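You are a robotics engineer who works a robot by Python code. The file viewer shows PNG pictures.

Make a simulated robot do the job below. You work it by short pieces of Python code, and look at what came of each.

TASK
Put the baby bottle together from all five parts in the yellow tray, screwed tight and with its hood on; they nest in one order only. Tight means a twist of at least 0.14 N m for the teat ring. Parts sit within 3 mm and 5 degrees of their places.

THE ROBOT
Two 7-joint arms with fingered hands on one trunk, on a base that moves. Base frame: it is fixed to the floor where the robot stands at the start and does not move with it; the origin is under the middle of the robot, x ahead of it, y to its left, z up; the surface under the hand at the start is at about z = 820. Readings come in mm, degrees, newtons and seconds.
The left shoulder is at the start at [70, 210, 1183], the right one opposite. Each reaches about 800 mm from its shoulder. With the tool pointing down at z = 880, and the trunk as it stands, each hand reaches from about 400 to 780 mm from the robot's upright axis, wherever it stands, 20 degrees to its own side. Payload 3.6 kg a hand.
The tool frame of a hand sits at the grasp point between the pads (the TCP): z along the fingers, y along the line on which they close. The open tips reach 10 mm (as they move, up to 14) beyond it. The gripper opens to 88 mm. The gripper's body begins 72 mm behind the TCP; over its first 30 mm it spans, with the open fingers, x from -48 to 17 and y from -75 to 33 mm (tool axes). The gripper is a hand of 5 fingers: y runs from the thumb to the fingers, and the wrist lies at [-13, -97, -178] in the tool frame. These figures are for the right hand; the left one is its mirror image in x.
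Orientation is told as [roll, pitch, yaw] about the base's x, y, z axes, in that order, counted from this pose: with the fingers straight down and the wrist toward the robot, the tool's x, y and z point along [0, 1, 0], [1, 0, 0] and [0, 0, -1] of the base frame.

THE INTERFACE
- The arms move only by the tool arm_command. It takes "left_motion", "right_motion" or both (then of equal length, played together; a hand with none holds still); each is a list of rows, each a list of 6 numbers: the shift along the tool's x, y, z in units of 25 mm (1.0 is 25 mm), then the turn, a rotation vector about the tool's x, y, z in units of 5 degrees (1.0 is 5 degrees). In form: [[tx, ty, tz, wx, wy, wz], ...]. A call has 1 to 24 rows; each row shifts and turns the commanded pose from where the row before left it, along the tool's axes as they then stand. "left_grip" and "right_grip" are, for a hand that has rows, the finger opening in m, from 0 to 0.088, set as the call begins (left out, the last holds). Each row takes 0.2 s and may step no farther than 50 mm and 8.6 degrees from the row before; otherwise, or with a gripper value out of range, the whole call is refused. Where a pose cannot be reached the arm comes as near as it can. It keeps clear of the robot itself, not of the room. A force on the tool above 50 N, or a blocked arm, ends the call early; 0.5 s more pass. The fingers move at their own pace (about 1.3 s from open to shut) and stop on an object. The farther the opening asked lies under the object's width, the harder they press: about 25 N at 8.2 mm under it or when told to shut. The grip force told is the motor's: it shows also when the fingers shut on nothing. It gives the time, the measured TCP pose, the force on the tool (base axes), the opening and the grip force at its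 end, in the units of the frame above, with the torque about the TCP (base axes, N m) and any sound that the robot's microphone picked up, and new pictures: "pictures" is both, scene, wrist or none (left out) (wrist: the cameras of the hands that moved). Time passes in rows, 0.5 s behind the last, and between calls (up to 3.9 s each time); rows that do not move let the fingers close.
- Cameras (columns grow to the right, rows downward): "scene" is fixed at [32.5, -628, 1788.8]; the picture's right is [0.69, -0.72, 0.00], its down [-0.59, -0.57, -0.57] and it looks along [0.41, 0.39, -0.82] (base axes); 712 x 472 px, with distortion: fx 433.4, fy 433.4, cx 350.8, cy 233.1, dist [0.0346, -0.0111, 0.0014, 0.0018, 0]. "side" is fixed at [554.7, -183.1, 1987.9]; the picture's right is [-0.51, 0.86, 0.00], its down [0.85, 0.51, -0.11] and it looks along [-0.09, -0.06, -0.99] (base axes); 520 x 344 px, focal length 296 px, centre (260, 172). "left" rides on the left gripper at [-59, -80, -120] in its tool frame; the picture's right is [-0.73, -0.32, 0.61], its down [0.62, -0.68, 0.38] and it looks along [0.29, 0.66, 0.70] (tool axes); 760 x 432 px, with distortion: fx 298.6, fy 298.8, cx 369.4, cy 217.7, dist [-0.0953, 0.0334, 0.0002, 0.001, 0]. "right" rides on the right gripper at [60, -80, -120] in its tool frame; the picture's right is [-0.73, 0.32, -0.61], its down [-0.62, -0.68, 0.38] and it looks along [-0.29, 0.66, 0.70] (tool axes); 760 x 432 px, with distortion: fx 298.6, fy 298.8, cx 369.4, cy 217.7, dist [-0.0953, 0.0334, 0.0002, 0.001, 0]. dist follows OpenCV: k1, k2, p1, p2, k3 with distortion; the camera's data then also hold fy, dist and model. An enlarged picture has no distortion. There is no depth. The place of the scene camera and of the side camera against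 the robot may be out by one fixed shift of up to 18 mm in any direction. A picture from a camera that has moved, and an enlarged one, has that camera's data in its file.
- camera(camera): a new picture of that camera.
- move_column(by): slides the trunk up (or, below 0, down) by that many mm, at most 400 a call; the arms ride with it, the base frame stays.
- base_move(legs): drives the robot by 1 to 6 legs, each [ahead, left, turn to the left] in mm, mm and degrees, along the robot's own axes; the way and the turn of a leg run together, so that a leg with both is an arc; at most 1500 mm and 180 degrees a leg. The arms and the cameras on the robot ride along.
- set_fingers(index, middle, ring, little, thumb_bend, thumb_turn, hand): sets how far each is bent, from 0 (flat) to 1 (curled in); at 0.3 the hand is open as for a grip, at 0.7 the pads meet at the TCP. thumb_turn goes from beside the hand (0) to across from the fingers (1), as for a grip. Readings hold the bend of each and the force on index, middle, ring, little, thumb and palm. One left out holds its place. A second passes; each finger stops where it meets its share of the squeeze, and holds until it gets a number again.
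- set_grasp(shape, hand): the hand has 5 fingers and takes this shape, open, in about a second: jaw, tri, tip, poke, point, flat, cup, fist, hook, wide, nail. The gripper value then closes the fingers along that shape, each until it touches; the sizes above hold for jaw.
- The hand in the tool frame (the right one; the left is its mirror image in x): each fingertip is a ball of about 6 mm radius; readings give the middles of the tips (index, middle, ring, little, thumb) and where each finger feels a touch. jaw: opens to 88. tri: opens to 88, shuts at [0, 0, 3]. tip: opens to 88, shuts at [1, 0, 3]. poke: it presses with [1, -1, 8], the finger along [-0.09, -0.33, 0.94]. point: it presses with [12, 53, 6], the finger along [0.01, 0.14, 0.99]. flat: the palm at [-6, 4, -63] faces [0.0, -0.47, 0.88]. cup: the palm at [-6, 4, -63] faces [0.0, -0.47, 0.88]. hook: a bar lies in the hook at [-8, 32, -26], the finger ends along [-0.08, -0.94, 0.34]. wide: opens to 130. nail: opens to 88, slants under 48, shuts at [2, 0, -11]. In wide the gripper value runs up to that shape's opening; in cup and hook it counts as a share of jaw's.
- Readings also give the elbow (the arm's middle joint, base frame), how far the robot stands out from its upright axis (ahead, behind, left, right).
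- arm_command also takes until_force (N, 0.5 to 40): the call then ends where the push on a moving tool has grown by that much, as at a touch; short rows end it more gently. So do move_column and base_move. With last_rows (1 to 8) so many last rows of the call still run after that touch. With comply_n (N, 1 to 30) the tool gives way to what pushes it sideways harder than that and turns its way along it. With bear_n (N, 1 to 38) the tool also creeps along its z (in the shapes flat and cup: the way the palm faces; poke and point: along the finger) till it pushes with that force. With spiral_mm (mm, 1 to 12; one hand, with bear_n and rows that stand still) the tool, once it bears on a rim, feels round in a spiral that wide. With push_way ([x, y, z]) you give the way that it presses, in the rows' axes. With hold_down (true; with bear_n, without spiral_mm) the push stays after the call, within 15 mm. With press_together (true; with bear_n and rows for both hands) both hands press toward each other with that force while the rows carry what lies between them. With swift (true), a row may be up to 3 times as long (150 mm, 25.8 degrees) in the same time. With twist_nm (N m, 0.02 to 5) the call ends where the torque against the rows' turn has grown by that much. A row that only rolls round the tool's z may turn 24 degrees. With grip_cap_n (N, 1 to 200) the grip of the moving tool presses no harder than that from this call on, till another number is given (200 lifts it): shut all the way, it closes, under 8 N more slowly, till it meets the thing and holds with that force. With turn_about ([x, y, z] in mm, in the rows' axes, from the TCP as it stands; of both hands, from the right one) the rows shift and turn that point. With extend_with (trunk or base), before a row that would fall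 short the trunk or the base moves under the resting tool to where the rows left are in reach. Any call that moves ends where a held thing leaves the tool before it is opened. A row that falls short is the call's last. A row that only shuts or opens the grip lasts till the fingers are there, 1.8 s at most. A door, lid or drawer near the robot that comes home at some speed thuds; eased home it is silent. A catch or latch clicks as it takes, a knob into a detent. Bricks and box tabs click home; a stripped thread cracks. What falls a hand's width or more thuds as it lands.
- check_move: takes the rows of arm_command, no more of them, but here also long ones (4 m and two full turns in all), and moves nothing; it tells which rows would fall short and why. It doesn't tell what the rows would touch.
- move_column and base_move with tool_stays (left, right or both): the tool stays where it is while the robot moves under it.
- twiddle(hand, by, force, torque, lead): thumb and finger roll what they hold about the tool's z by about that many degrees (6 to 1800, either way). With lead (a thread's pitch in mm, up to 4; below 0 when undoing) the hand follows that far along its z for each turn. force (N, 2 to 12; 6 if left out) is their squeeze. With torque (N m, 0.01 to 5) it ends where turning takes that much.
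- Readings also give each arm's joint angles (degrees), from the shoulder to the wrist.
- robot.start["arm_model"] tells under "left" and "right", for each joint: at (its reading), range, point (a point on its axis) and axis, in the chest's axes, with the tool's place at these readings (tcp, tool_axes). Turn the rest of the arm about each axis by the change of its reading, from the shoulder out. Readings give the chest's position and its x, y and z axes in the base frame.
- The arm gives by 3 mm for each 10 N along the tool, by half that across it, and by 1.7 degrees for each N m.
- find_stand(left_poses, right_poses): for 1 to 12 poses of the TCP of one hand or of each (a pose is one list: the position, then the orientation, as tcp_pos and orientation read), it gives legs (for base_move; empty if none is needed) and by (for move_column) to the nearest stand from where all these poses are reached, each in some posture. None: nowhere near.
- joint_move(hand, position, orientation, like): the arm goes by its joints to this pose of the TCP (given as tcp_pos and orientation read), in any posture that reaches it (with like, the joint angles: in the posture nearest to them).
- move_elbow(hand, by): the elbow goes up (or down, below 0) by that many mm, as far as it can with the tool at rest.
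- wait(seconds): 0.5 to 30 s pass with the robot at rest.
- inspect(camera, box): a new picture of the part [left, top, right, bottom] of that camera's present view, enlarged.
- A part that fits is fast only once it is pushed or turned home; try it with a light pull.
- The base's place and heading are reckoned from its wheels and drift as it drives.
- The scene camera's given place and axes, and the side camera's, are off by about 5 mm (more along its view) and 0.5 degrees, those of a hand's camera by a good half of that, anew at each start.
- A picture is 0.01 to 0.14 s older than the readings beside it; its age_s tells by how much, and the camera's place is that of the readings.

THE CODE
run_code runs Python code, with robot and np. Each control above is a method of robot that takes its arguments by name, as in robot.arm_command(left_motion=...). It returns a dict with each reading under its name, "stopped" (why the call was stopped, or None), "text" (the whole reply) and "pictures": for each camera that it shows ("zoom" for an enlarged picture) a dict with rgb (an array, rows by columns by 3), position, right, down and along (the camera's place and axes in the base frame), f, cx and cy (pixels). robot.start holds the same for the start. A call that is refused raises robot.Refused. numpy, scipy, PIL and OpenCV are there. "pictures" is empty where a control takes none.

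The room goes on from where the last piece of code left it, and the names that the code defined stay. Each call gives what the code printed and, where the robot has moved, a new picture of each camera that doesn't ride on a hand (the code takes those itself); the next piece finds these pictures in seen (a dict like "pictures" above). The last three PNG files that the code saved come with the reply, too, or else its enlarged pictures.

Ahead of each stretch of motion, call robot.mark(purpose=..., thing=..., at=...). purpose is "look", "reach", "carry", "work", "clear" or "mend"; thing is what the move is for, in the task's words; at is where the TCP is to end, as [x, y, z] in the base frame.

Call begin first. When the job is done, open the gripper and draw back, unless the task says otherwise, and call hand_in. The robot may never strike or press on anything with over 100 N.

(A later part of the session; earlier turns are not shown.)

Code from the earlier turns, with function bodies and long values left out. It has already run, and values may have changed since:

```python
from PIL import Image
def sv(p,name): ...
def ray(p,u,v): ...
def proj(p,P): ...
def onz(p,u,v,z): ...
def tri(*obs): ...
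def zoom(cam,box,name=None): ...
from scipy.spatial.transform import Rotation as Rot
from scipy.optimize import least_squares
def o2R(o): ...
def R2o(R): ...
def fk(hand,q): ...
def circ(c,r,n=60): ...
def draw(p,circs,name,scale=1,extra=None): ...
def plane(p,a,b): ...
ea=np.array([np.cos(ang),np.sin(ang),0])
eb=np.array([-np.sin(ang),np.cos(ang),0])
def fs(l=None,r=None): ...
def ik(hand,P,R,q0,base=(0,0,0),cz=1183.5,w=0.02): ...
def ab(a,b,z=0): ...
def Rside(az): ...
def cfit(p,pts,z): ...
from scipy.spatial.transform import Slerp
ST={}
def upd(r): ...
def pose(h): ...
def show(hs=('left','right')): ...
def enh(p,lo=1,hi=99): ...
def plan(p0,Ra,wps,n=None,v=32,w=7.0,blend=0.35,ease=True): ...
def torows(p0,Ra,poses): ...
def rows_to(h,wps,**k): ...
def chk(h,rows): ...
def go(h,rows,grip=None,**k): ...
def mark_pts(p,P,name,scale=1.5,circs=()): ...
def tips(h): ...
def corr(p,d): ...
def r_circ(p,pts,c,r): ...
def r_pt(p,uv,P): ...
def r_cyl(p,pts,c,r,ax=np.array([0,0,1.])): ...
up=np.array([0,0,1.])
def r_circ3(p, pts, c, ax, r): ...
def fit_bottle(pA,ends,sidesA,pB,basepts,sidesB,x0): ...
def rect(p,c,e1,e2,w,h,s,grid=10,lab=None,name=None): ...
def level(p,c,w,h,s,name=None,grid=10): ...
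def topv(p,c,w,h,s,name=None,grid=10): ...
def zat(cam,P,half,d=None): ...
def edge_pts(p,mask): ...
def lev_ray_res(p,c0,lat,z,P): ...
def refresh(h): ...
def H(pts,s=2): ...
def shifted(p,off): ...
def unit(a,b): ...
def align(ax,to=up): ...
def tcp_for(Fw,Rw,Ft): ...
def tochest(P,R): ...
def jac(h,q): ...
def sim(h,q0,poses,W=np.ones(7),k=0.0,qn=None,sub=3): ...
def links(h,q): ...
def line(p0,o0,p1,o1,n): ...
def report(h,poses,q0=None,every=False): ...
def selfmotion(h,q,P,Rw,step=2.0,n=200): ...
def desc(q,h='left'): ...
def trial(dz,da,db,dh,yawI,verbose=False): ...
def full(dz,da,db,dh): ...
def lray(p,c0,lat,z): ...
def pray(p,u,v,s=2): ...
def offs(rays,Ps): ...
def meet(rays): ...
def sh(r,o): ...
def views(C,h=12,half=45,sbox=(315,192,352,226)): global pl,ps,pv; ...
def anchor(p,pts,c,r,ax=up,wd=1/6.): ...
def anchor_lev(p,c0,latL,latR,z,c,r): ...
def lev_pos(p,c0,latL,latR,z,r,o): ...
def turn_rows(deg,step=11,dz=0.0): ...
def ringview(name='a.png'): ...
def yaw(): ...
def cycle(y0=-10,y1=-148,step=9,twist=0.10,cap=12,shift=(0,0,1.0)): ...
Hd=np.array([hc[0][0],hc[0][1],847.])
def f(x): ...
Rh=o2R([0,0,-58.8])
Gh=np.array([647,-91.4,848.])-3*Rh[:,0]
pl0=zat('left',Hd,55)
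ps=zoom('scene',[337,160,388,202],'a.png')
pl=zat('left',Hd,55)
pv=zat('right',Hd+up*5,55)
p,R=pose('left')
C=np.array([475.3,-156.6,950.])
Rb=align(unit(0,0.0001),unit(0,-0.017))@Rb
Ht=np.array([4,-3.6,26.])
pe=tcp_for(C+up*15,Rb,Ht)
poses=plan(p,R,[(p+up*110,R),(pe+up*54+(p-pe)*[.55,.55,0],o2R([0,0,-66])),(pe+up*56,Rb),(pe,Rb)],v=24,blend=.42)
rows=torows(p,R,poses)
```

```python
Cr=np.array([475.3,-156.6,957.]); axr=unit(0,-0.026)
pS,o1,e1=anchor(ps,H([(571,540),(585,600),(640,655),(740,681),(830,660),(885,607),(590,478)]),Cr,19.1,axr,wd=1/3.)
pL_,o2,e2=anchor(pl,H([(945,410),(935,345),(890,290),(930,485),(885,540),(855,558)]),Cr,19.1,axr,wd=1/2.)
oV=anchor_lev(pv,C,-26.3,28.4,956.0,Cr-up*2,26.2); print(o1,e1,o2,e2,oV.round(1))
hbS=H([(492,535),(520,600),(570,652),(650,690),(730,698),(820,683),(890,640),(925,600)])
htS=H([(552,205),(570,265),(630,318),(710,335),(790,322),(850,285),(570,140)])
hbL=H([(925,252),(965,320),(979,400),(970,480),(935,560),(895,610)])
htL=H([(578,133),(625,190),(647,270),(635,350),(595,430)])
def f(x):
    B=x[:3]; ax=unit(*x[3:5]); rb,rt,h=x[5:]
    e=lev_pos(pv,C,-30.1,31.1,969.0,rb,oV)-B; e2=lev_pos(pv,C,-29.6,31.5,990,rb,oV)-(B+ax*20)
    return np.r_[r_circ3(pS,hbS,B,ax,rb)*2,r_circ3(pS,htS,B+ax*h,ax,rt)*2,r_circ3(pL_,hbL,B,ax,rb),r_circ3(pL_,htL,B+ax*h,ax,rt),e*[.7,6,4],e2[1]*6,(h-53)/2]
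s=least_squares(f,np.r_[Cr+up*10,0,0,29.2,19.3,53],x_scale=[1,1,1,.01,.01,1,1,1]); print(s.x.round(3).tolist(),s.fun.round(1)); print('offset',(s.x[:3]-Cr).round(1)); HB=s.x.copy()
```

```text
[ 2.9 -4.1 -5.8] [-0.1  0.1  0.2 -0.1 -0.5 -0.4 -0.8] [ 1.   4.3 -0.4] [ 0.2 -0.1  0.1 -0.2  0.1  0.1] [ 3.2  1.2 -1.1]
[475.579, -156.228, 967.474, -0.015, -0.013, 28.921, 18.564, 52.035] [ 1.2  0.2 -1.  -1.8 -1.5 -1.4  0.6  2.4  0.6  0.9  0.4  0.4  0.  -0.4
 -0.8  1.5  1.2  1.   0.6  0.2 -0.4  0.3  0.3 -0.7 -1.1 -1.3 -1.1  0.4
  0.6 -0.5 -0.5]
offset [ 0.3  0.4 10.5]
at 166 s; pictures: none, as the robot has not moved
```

```python
p,R=pose('left'); Ht=R.T@(HB[:3]-Cr+np.array([475.3,-156.6,955.])-p); Ht=np.array([4,-3.6,25.])
Rn=align(unit(-0.015,-0.013),unit(-0.005,-0.024))@R
B=p+R@Ht
zs=[2,5,8,10,11.5,13,14.5,16,17.5,19,20.5,22]
poses=[(tcp_for(B+np.array([-0.3,-0.4,-z]),Rn,Ht),Rn) for z in zs]
r=go('left',torows(p,R,poses),until_force=4,grip_cap_n=20,grip=0.0); print(ST['left_fingertips'],ST.get('left_touch')); print([l for l in r['text'].split('\n') if ':' not in l or 'sound' in l]); print(ST['right_force'])
views(C,10,55,(309,186,357,230))
```

```text
t 168.4 stopped stopped in row 11 (left hand): the force on the tool changed by as much as was asked; the commanded pose now lies on the row's line, as far along as the tool got
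left [472.2, -163.6, 974.0] [-0.4, 1.6, -74.6] F [0.2, -0.2, -0.6] T [0.0, 0.02, 0.0] gap 48.7 gf 19.6 [12.2, 4.6, 3.4, 0.0, 18.9, 0.0]
   q [109.1, 52.3, -119.6, 114.9, 87.1, -37.4, 13.0] elbow [395.1, 199.6, 1244.2]
[[-4.5, 25.6, 2.6], [9.1, 28.2, 3.4], [23.0, 22.9, -0.4], [36.2, 30.0, -9.2], [-0.1, -36.1, 3.2]] [[-3.8, 23.1, 2.9], [9.3, 24.0, 2.7], [21.4, 19.9, 0.1], None, [0.2, -32.3, 3.3]]
[]
[0.2, -0.5, 1.1]
level view: right = [ 0.074 -0.997  0.   ] dist 138.0
at 168 s; pictures: scene, side, a.png, b.png, c.png
```

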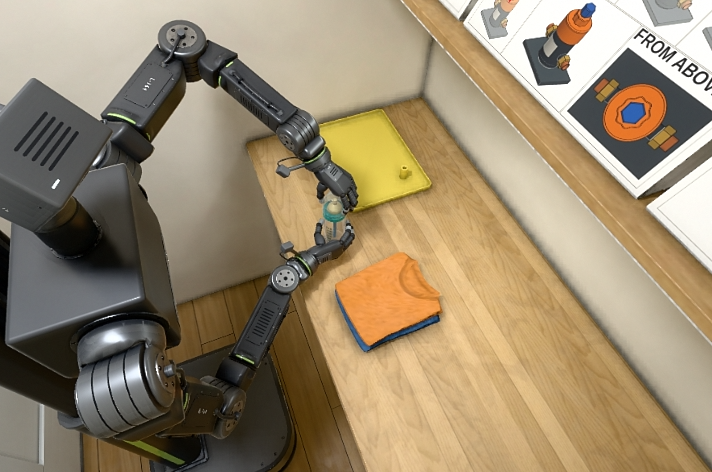

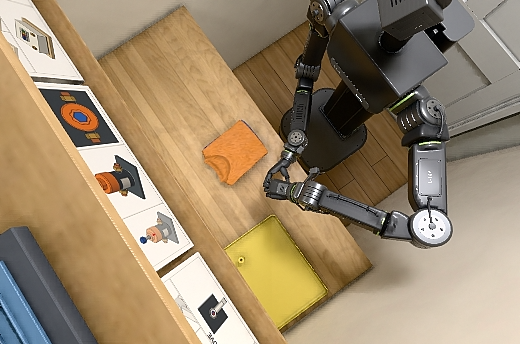

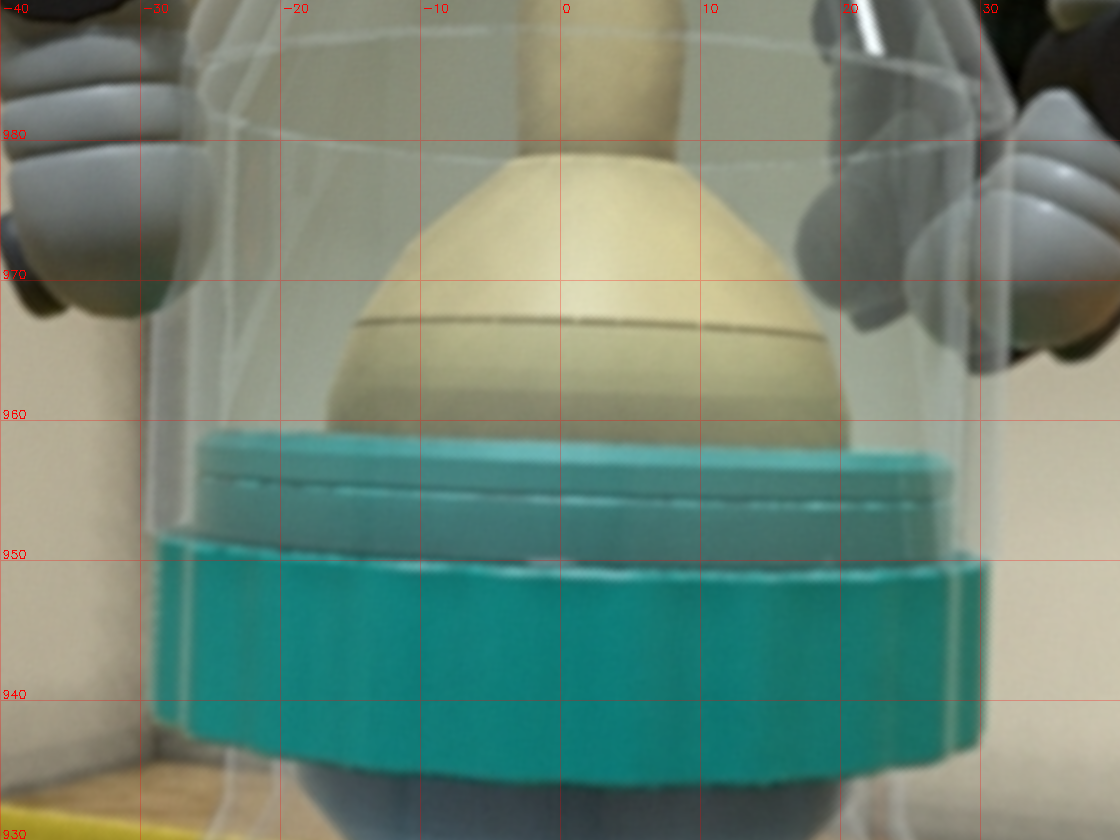

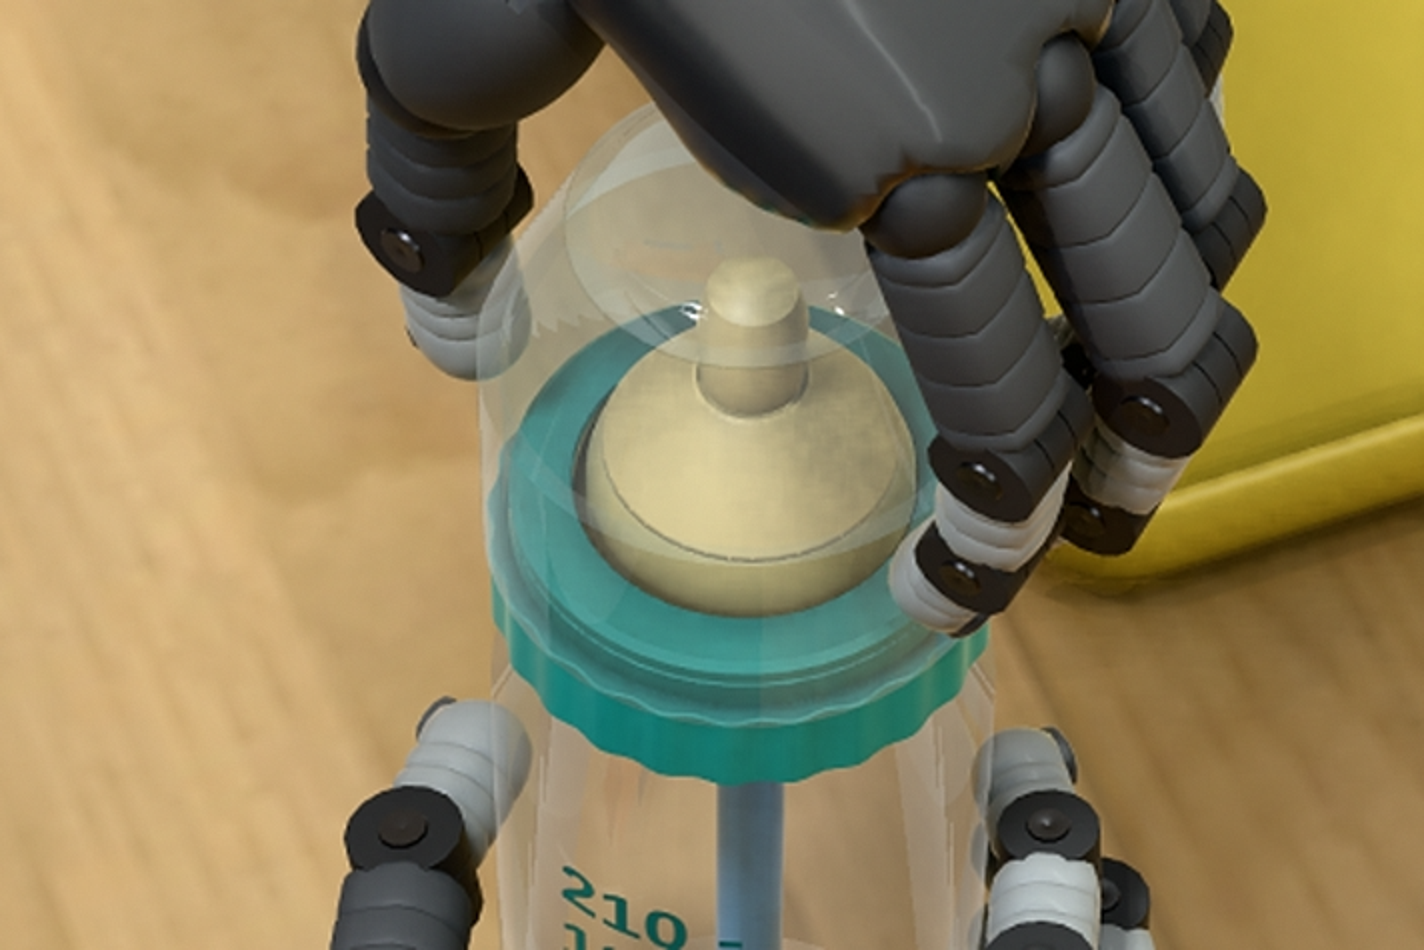

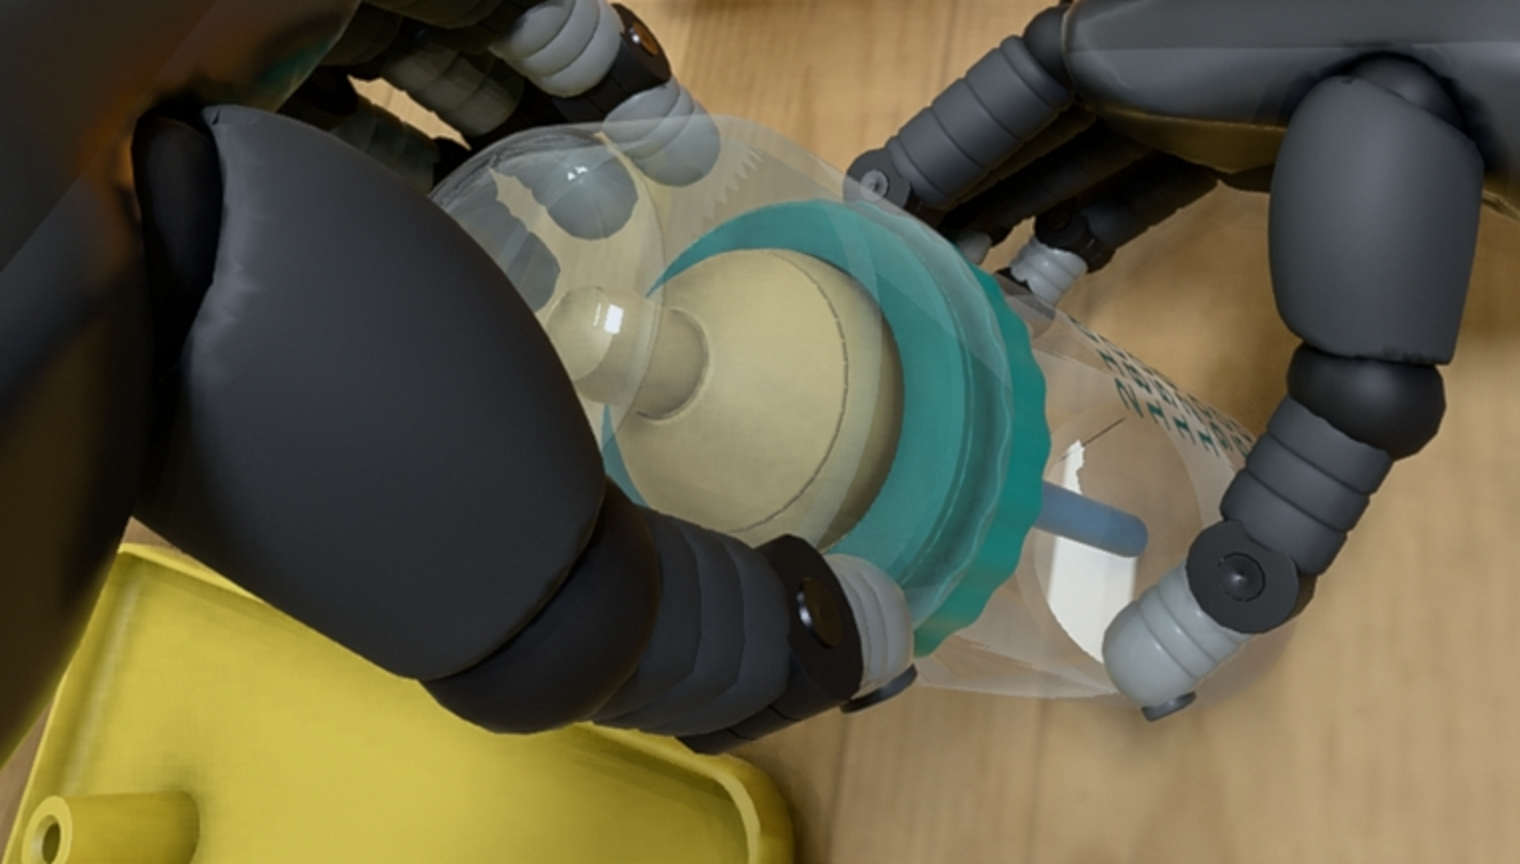

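```python
p,R=pose('left')
robot.mark(purpose='work',thing='hood',at=(p-up*1).tolist())
r=go('left',[[0,0,1.2/25,0,0,0]]*9,until_force=12); print(r['text'])
ringview('a.png')
```

```text
t 170.3 stopped stopped in row 7 (left hand): the force on the tool changed by as much as was asked; the commanded pose now lies on the row's line, as far along as the tool got
left [473.0, -164.4, 972.4] [-0.2, 1.6, -74.7] F [-1.0, 1.1, 2.8] T [-0.03, 0.0, 0.05] gap 47.9 gf 20.1 [12.1, 4.4, 2.2, 0.0, 18.8, 0.0]
   q [108.7, 52.2, -119.3, 114.8, 86.7, -37.4, 13.3] elbow [394.0, 202.8, 1236.8]
time_s: 170.3
left_tcp_pos: [473.0, -164.4, 972.4]
left_orientation: [-0.2, 1.6, -74.7]
left_force: [-1.0, 1.1, 2.8]
left_wrist_torque: [-0.03, 0.0, 0.05]
left_finger_gap: 47.9
left_gripper_force: 20.1
left_shape: jaw
left_bend: [0.52, 0.5, 0.55, 0.51, 0.46, 0.99]
left_finger forces: [12.1, 4.4, 2.2, 0.0, 18.8, 0.0]
left_fingertips: [[-4.5, 25.6, 2.6], [8.6, 28.1, 2.9], [23.0, 22.9, -0.4], [36.5, 29.4, -9.8], [-0.5, -36.5, 2.1]]
left_touch: [[-4.0, 23.1, 2.8], [9.7, 24.0, 2.8], [22.0, 19.9, -0.1], -, [0.6, -33.6, 1.2]]
left_joint angles: [108.7, 52.2, -119.3, 114.8, 86.7, -37.4, 13.3]
left_elbow: [394.0, 202.8, 1236.8]
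right_tcp_pos: [477.3, -155.5, 893.5]
right_orientation: [87.6, 0.0, -52.5]
right_force: [1.8, 0.0, 0.4]
right_wrist_torque: [-0.04, 0.0, 0.01]
right_finger_gap: 50.1
right_gripper_force: 11.8
right_shape: jaw
right_bend: [0.47, 0.47, 0.48, 0.52, 0.48, 1.0]
right_finger forces: [6.2, 3.8, 1.3, 1.6, 11.6, 0.0]
right_fingertips: [[5.4, 31.3, 2.8], [-9.2, 31.3, 2.4], [-22.9, 31.2, -0.5], [-36.1, 28.2, -11.6], [0.3, -33.3, 2.1]]
right_touch: [[5.3, 27.6, 2.9], [-8.7, 26.8, 3.5], [-23.0, 27.4, -0.2], [-36.4, 24.7, -9.4], [-0.5, -28.8, 2.2]]
right_joint angles: [5.0, -2.1, -46.1, 91.7, 112.8, 23.4, -23.0]
right_elbow: [3.3, -299.4, 882.5]
left joints allow a turn about the tool's z of: [100.0, -150.0]
trunk travel left (down, up): [-723.0, 217.0]
robot x, y, heading: [-32.7, -90.5, -24.1]
stands out: [550.0, 267.0, 513.0, 273.0]
chest position: [-27.8, -88.5, 1187.8]
chest axes: [[0.913, -0.4079, -0.0019], [0.4079, 0.913, -0.0011], [0.0022, 0.0002, 1.0]]
stopped in row 7 (left hand): the force on the tool changed by as much as was asked; the commanded pose now lies on the row's line, as far along as the tool got
level view: right = [ 0.076 -0.997  0.   ] dist 139.0
at 170 s; pictures: scene, side, a.png
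```

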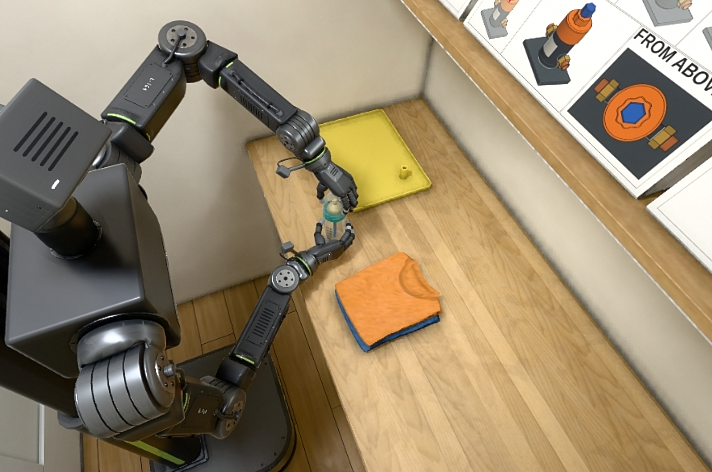

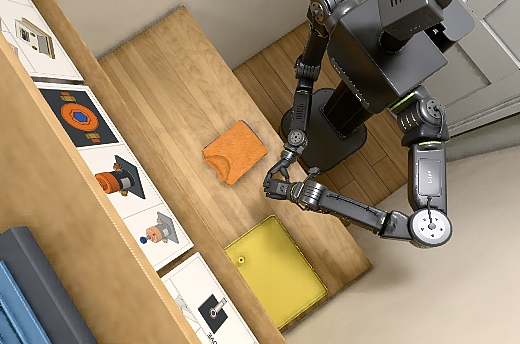

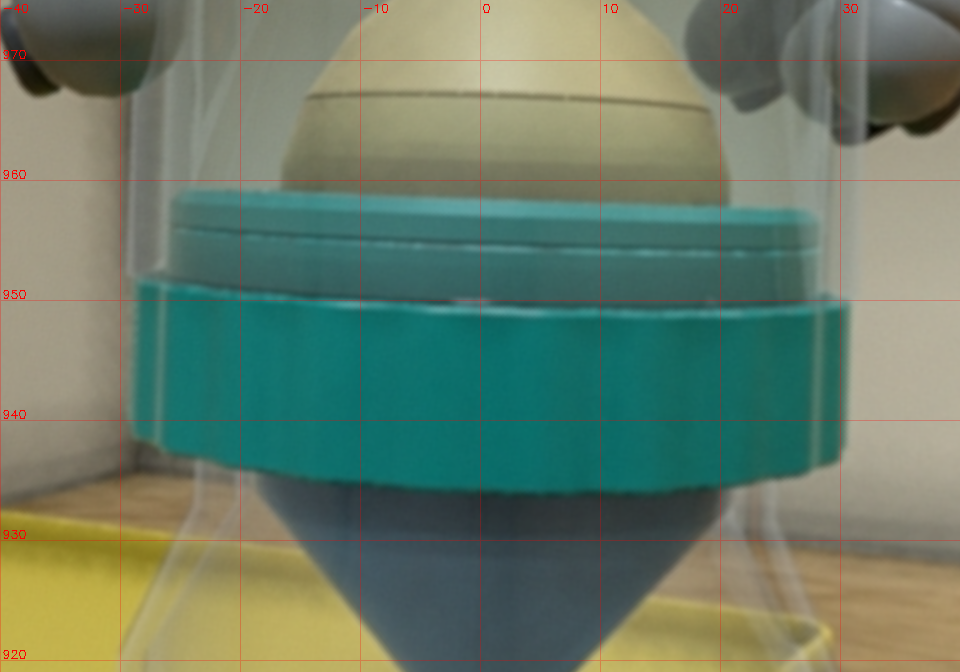

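```python
p,R=pose('left')
robot.mark(purpose='work',thing='hood',at=(p+up*1.5).tolist())
r=go('left',[[0,0,-0.7/25,0,0,0]]*5+[[0]*6]*2,until_force=6); print(r.get('left_mean force'),r.get('right_mean force'),ST['right_force'],[l for l in r['text'].split('\n') if ':' not in l or 'sound' in l])
ringview('a.png')
```

```text
t 172.3 stopped None
left [472.2, -163.5, 975.6] [-0.2, 1.6, -74.7] F [-0.1, 0.6, -3.7] T [-0.01, 0.0, 0.05] gap 47.7 gf 20.1 [12.3, 4.6, 2.6, 0.0, 18.1, 0.1]
   q [108.9, 52.5, -119.2, 115.1, 86.9, -37.6, 13.2] elbow [396.2, 204.1, 1240.3]
[0.22, -0.23, -3.19] [-0.07, 0.49, 2.05] [0.4, 0.0, 2.4] []
level view: right = [ 0.074 -0.997  0.   ] dist 139.0
at 172 s; pictures: scene, side, a.png
```

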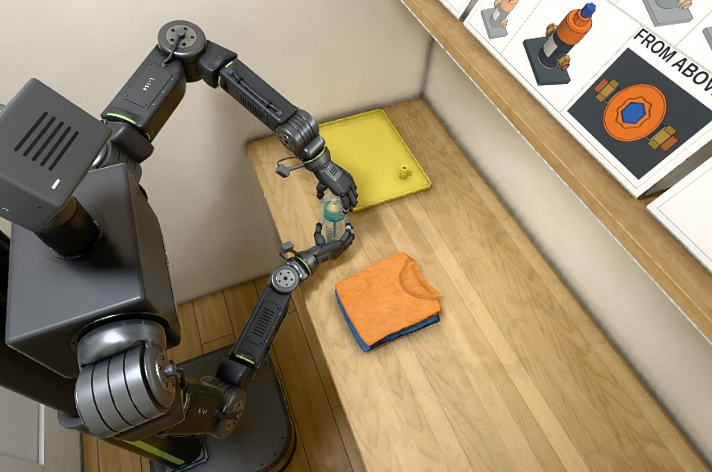

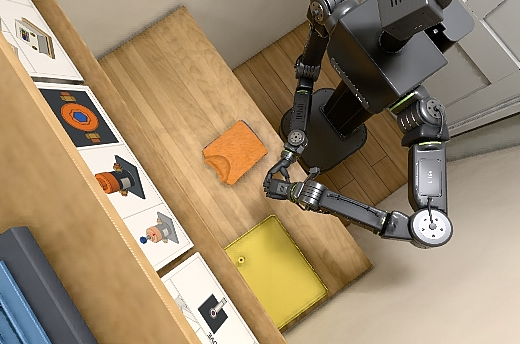

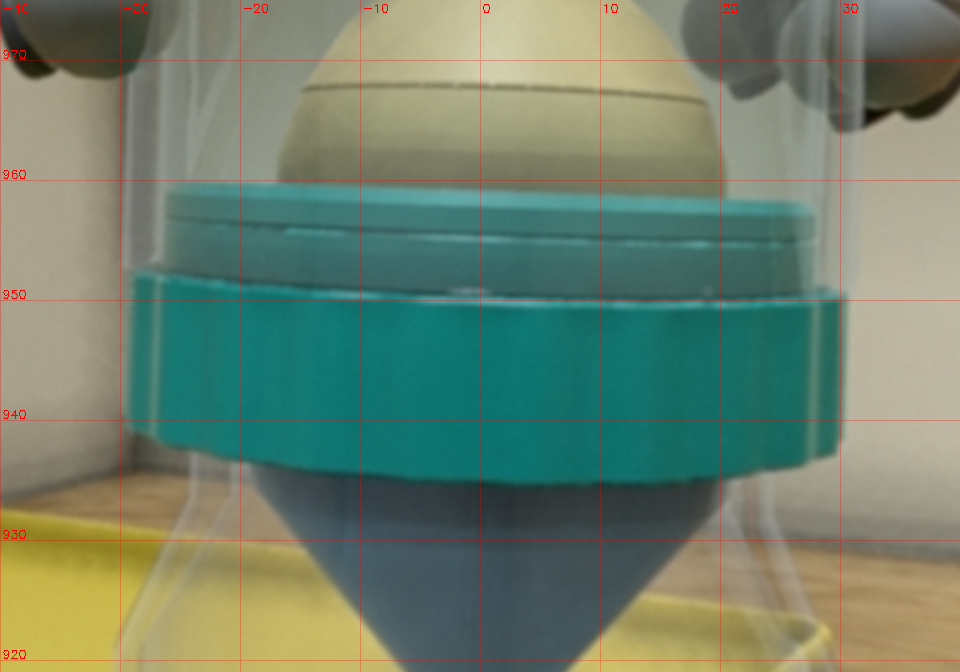

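```python
p,R=pose('left'); W=ab(540,200,1090)
robot.mark(purpose='clear',thing='hood',at=W.tolist())
r=go('left',[[0,0,1.2/25,0,0,0],[0,0,1.2/25,0,0,0]])
p,R=pose('left')
poses=[(p,R)]+plan(p,R,[(p+up*72,R),(W,o2R([0,0,-55]))],v=24,blend=.45); report('left',poses)
rows=torows(p,R,poses); rows[0]=[0]*6
r=go('left',rows,grip=0.088); print(ST['right_force'],ST['right_fingertips'])
pv=zat('right',C+up*5,75); level(pv,C-up*0,110,125,8,'a.png')
ps=zoom('scene',(305,182,362,245)); Image.fromarray(ps['rgb']).resize((1424,950),Image.BICUBIC).save('b.png')
```

```text
t 173.0 stopped None
left [471.8, -164.5, 973.7] [-0.3, 1.4, -74.6] F [0.0, -1.1, -1.4] T [-0.05, 0.01, 0.01] gap 47.6 gf 19.8 [12.3, 4.6, 2.6, 0.0, 18.1, 0.1]
   q [108.7, 52.5, -119.2, 115.0, 86.7, -37.5, 13.2] elbow [396.2, 204.1, 1240.3]
elbow max b 395.0 wrist max b 260.0 elbow end z 1250.0 min margin [ 48.  75.  28.  29.  63.  26. 158.] q end [ 122.   68. -115.  103.  101.  -55.    3.]
t 181.2 stopped None
left [576.2, -39.0, 1091.6] [-0.1, 0.4, -55.1] F [0.5, 0.7, -0.3] T [0.02, 0.02, 0.0] gap 81.8 gf 0.1 [0.1, 0.0, 0.0, 0.0, 0.0, 0.0]
   q [121.8, 67.8, -114.3, 103.0, 100.8, -56.1, 2.5] elbow [345.4, 273.9, 1251.8]
[-0.1, -0.5, 1.3] [[5.4, 31.3, 2.8], [-9.2, 31.3, 2.4], [-23.0, 31.1, 0.3], [-36.4, 27.7, -11.1], [0.3, -33.3, 2.1]]
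level view: right = [ 0.077 -0.997  0.   ] dist 138.0
at 184 s; pictures: scene, side, a.png, b.png
```

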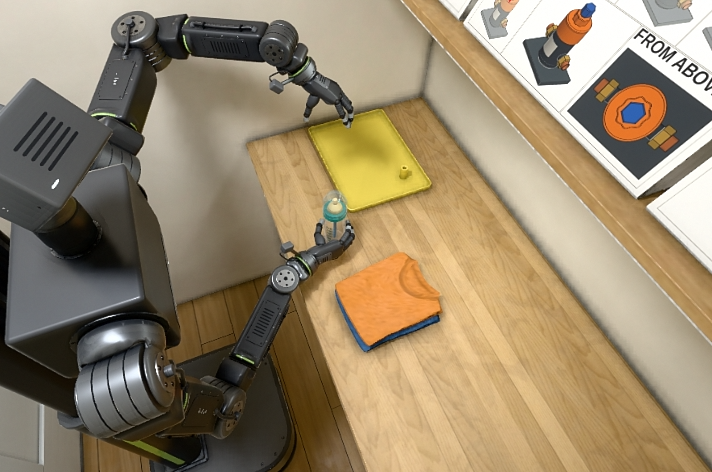

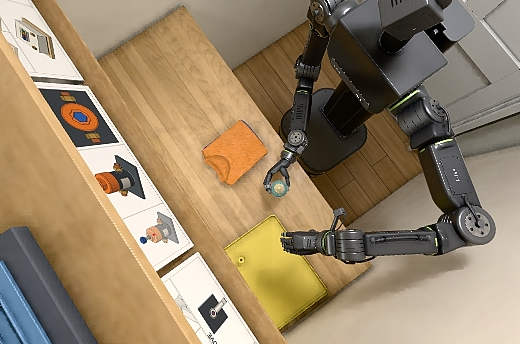

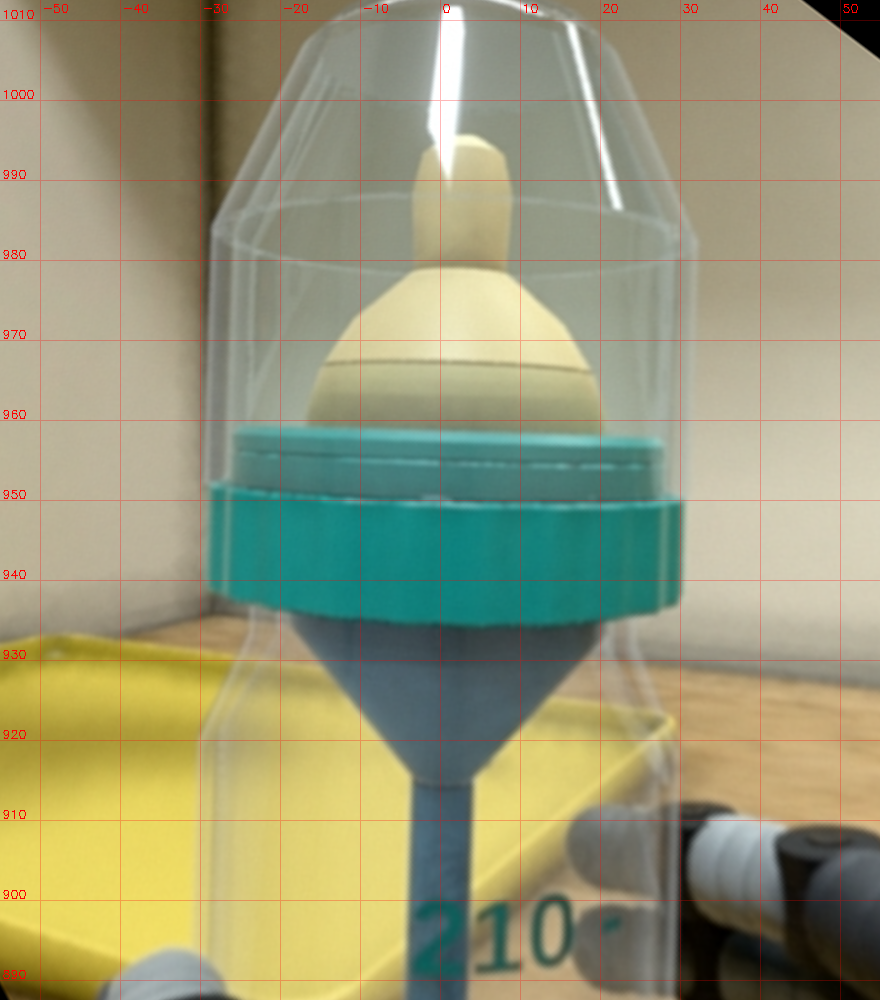

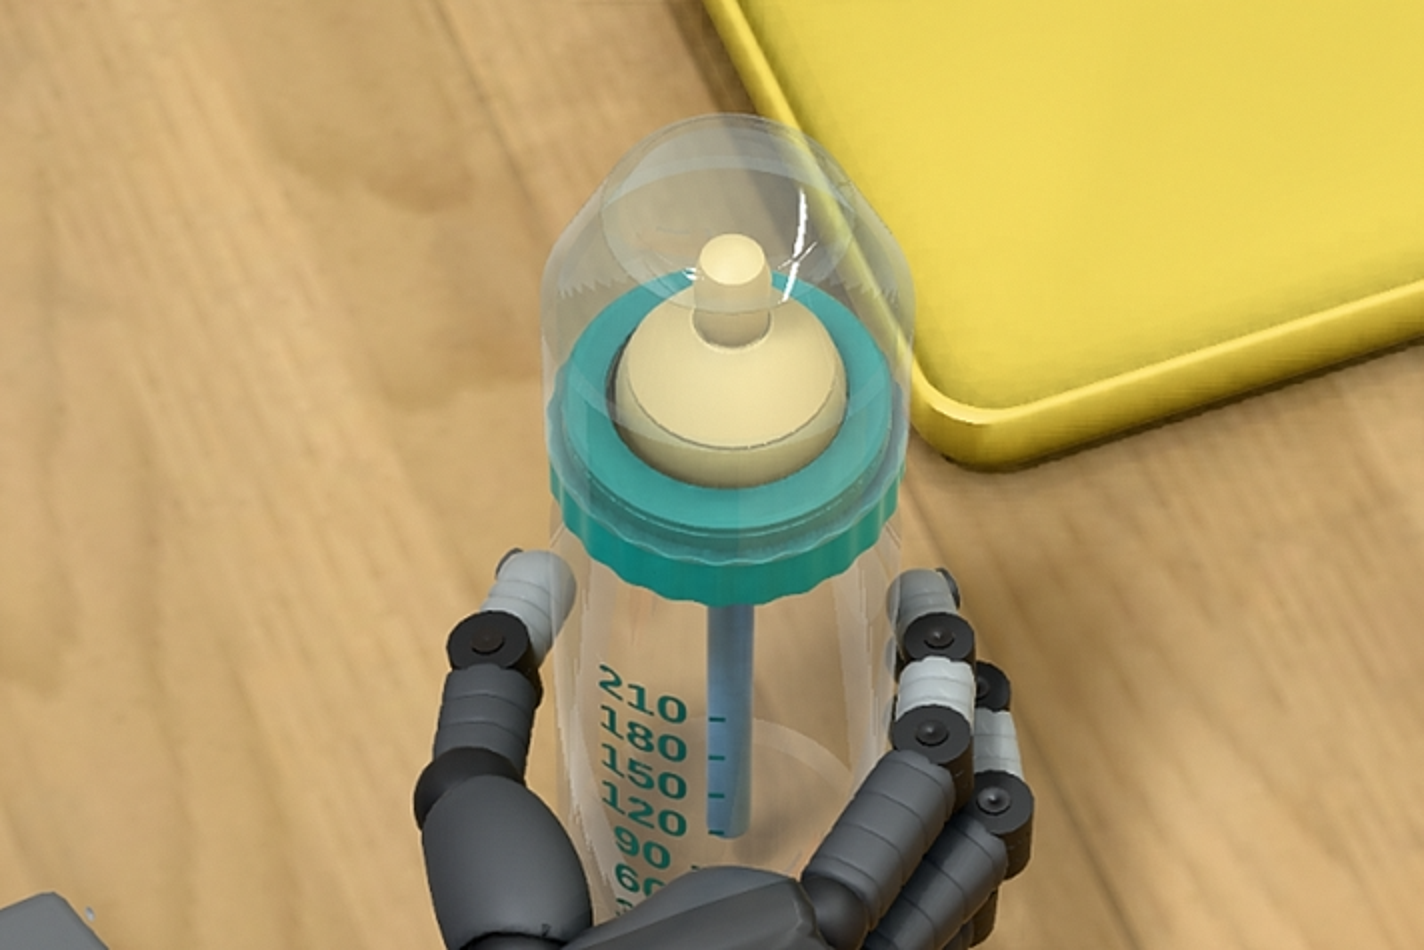

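```python
print(ST['left_fingertips'],ST['left_bend'],ST['left_finger forces'])
p,R=pose('right'); print(p,ST['right_orientation'])
Rl=align(unit(0,-0.024))@R
Re=Rot.from_euler('z',-47.5,degrees=True).as_matrix()@Rl
Ge=np.array([294.5,-611,p[2]])
sl=Slerp([0,1],Rot.from_matrix([R,Re]))
poses=plan(p,R,[(p+up*68,sl(0.02).as_matrix()),(Ge+up*68,sl(0.97).as_matrix()),(Ge+up*7,Re)],v=30,blend=0.7)
rows=torows(p,R,poses); chk('right',rows); qs=report('right',poses)
print([ (round(q@ea),round(q@eb),round(q[2])) for q,_ in poses]); print([desc(q,'right') for q in qs[::6]],desc(qs[-1],'right'))
```

```text
[[-4.4, 50.1, 2.1], [9.2, 48.0, 4.8], [23.4, 49.8, 0.0], [36.2, 47.9, -16.1], [-0.1, -50.5, 0.9]] [0.3, 0.3, 0.3, 0.3, 0.36, 0.97] [0.1, 0.0, 0.0, 0.0, 0.0, 0.0]
[ 477.4 -155.6  893.3] [87.5, 0.0, -52.4]
23 rows, max step 29.4 2.7
every row is in reach
right fingertips at the last pose, as now bent (base frame): [[291.0, -644.0, 905.0], [291.0, -644.0, 891.0], [287.0, -644.0, 877.0], [277.0, -639.0, 864.0], [301.0, -581.0, 899.0]]
elbow max b -271.0 wrist max b -57.0 elbow end z 913.0 min margin [ 50.  21.  98.  19.  29.  39. 133.] q end [-15.  25.  -3. 110. 120.  34.  -9.]
[(499, 54, 903), (499, 53, 923), (500, 46, 945), (500, 29, 958), (501, 3, 961), (502, -26, 961), (504, -56, 961), (505, -85, 961), (506, -114, 961), (507, -144, 961), (508, -173, 961), (510, -203, 961), (511, -232, 961), (512, -261, 961), (513, -291, 961), (514, -320, 961), (516, -350, 961), (517, -379, 961), (518, -407, 960), (519, -427, 950), (519, -436, 930), (519, -437, 910), (519, -437, 900)]
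['elbow a130 b-271 z886 wrist b-57 margin 21 q [  6.  -2. -47.  93. 116.  25. -26.]', 'elbow a118 b-336 z885 wrist b-133 margin 29 q [  3.  10. -43. 115. 131.  39. -37.]', 'elbow a70 b-412 z902 wrist b-253 margin 19 q [ -7.  24. -26. 125. 132.  42. -30.]', 'elbow a41 b-463 z930 wrist b-371 margin 22 q [-15.  32.  -5. 122. 135.  42. -21.]'] elbow a33 b-430 z913 wrist b-387 margin 34 q [-15.  25.  -3. 110. 120.  34.  -9.]
at 186 s; pictures: scene, side
```

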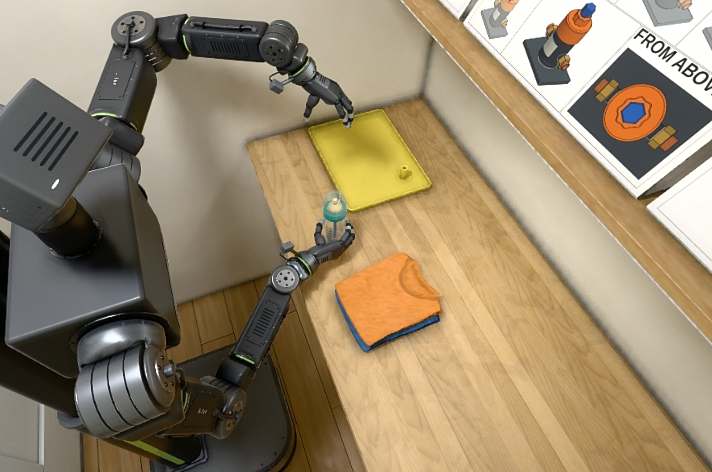

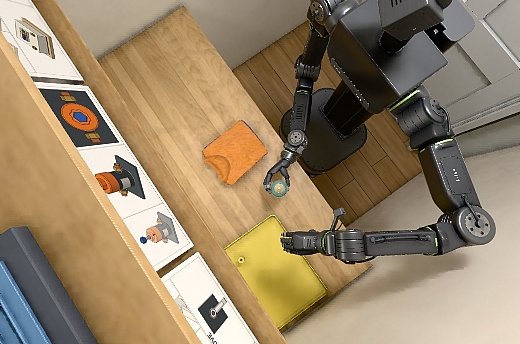

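```python
robot.mark(purpose='carry',thing='baby bottle',at=Ge.tolist())
r=go('right',rows); print(ST['right_fingertips']); print(ST['left_fingertips'],ST['left_finger_gap'])
if not r['stopped']:
    p,R=pose('right'); Bc=np.array([291,-610,p[2]+57])
    pv=zat('right',Bc,75); level(pv,Bc,110,125,7,'a.png')
    ps=zoom('scene',(400,375,475,440),'b.png')
```

```text
t 192.5 stopped None
right [292.9, -613.7, 899.0] [86.7, -0.9, -99.9] F [-0.2, -1.1, -0.9] T [-0.04, 0.01, 0.03] gap 49.7 gf 11.7 [6.3, 3.3, 1.5, 0.5, 11.7, 0.1]
   q [-14.6, 34.4, -9.8, 110.5, 120.2, 42.0, -1.4] elbow [-156.0, -447.0, 932.1]
[[5.4, 31.3, 2.8], [-9.2, 31.3, 2.4], [-23.0, 31.1, 0.3], [-35.7, 28.8, -9.6], [0.3, -33.3, 2.1]]
[[-4.4, 50.1, 2.1], [9.2, 48.0, 4.8], [23.4, 49.8, 0.0], [36.2, 47.9, -16.1], [-0.1, -50.5, 0.9]] 81.8
level view: right = [-0.688 -0.725  0.   ] dist 137.0
at 195 s; pictures: scene, side, a.png, b.png
```

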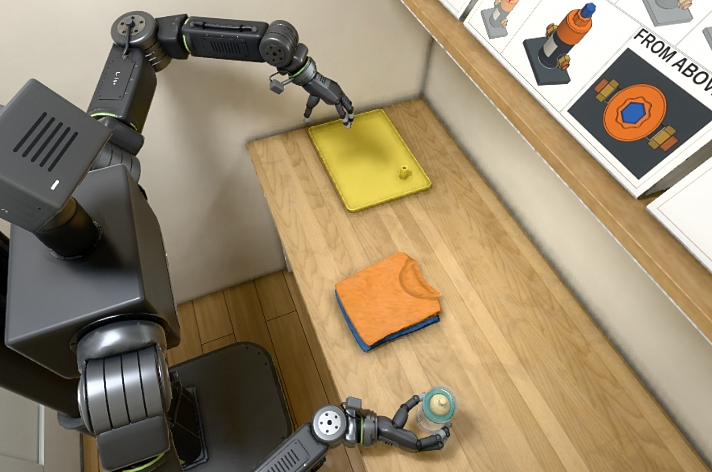

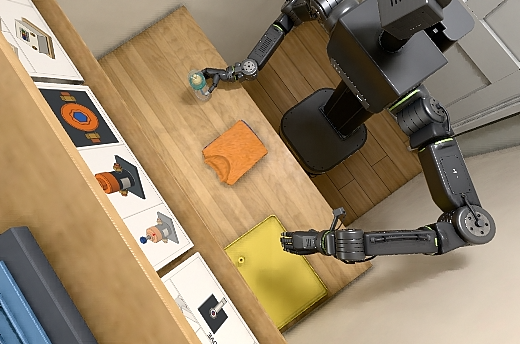

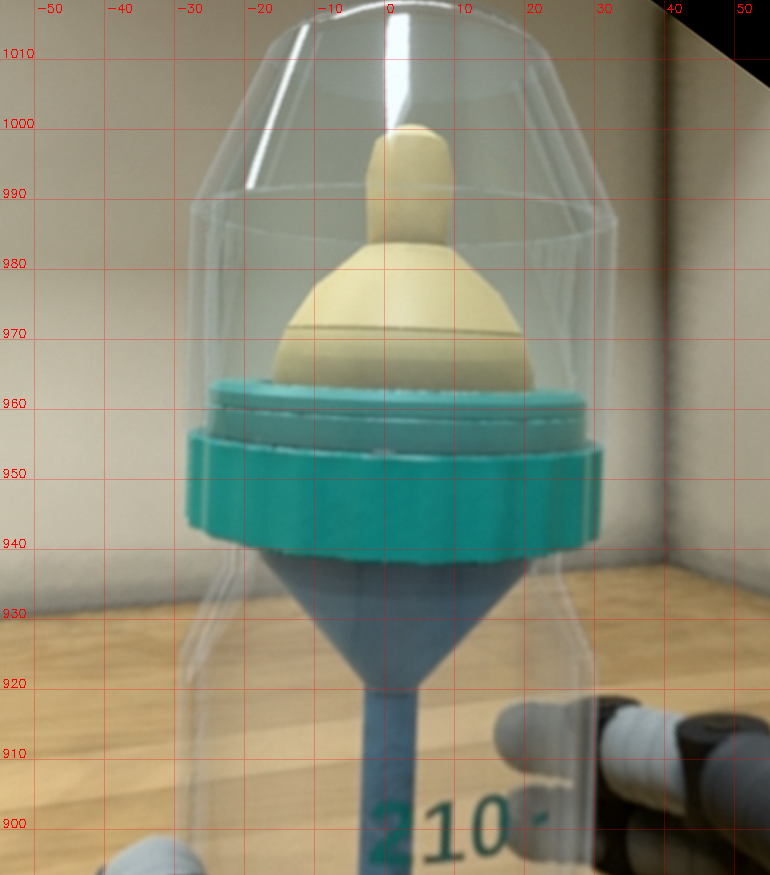

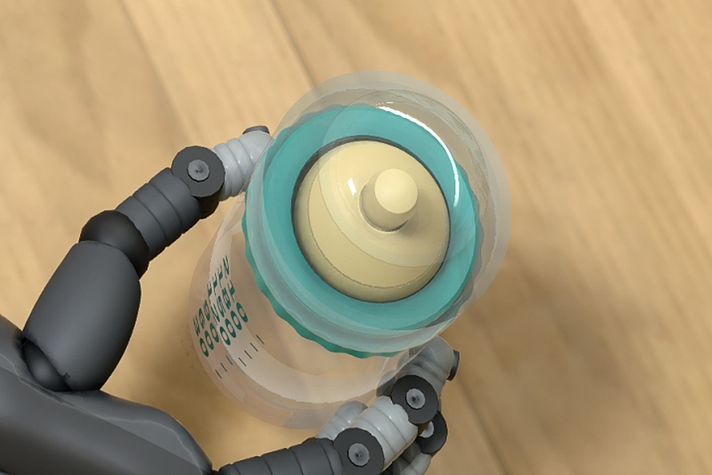

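```python
p,R=pose('right')
poses=[(p+np.array([0.3,0.6,0])*min(i,3)-up*1.5*i,R) for i in range(1,9)]
r=go('right',torows(p,R,poses),until_force=3)
if r['stopped']:
    p,R=pose('right'); back=p-95*np.array([R[0,2],R[1,2],0])+up*25
    robot.mark(purpose='clear',thing='baby bottle',at=back.tolist())
    r=go('right',[[0]*6],grip=0.086); print([l for l in r['text'].split('\n') if ':' not in l or 'sound' in l],ST['right_fingertips'])
Bc=np.array([291,-610,950.])
pv=zat('right',Bc,75); level(pv,Bc,110,125,7,'a.png')
ps=zoom('scene',(400,375,475,440),'b.png')
```

```text
t 198.6 stopped stopped in row 7 (right hand): the force on the tool changed by as much as was asked; the commanded pose now lies on the row's line, as far along as the tool got
right [295.8, -611.1, 894.1] [86.7, -1.0, -99.8] F [0.7, -0.4, 1.4] T [-0.09, 0.05, 0.01] gap 49.6 gf 11.5 [6.2, 3.2, 1.3, 0.6, 11.1, 0.1]
   q [-14.5, 33.7, -10.1, 109.5, 118.6, 41.6, -0.4] elbow [-153.8, -446.8, 929.6]
t 200.6 stopped None
right [295.7, -611.0, 894.0] [86.7, -0.9, -99.9] F [-0.1, 0.3, -0.2] T [0.02, -0.01, -0.02] gap 82.4 gf 0.1 [0.1, 0.0, 0.0, 0.1, 0.1, 0.1]
   q [-14.5, 33.7, -10.1, 109.5, 118.6, 41.6, -0.3] elbow [-153.8, -446.8, 929.6]
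[] [[5.3, 48.4, 2.8], [-8.6, 49.2, 3.0], [-24.2, 49.7, -0.1], [-36.2, 47.8, -16.0], [-0.5, -49.7, 1.0]]
level view: right = [-0.689 -0.725  0.   ] dist 136.0
at 203 s; pictures: scene, side, a.png, b.png
```

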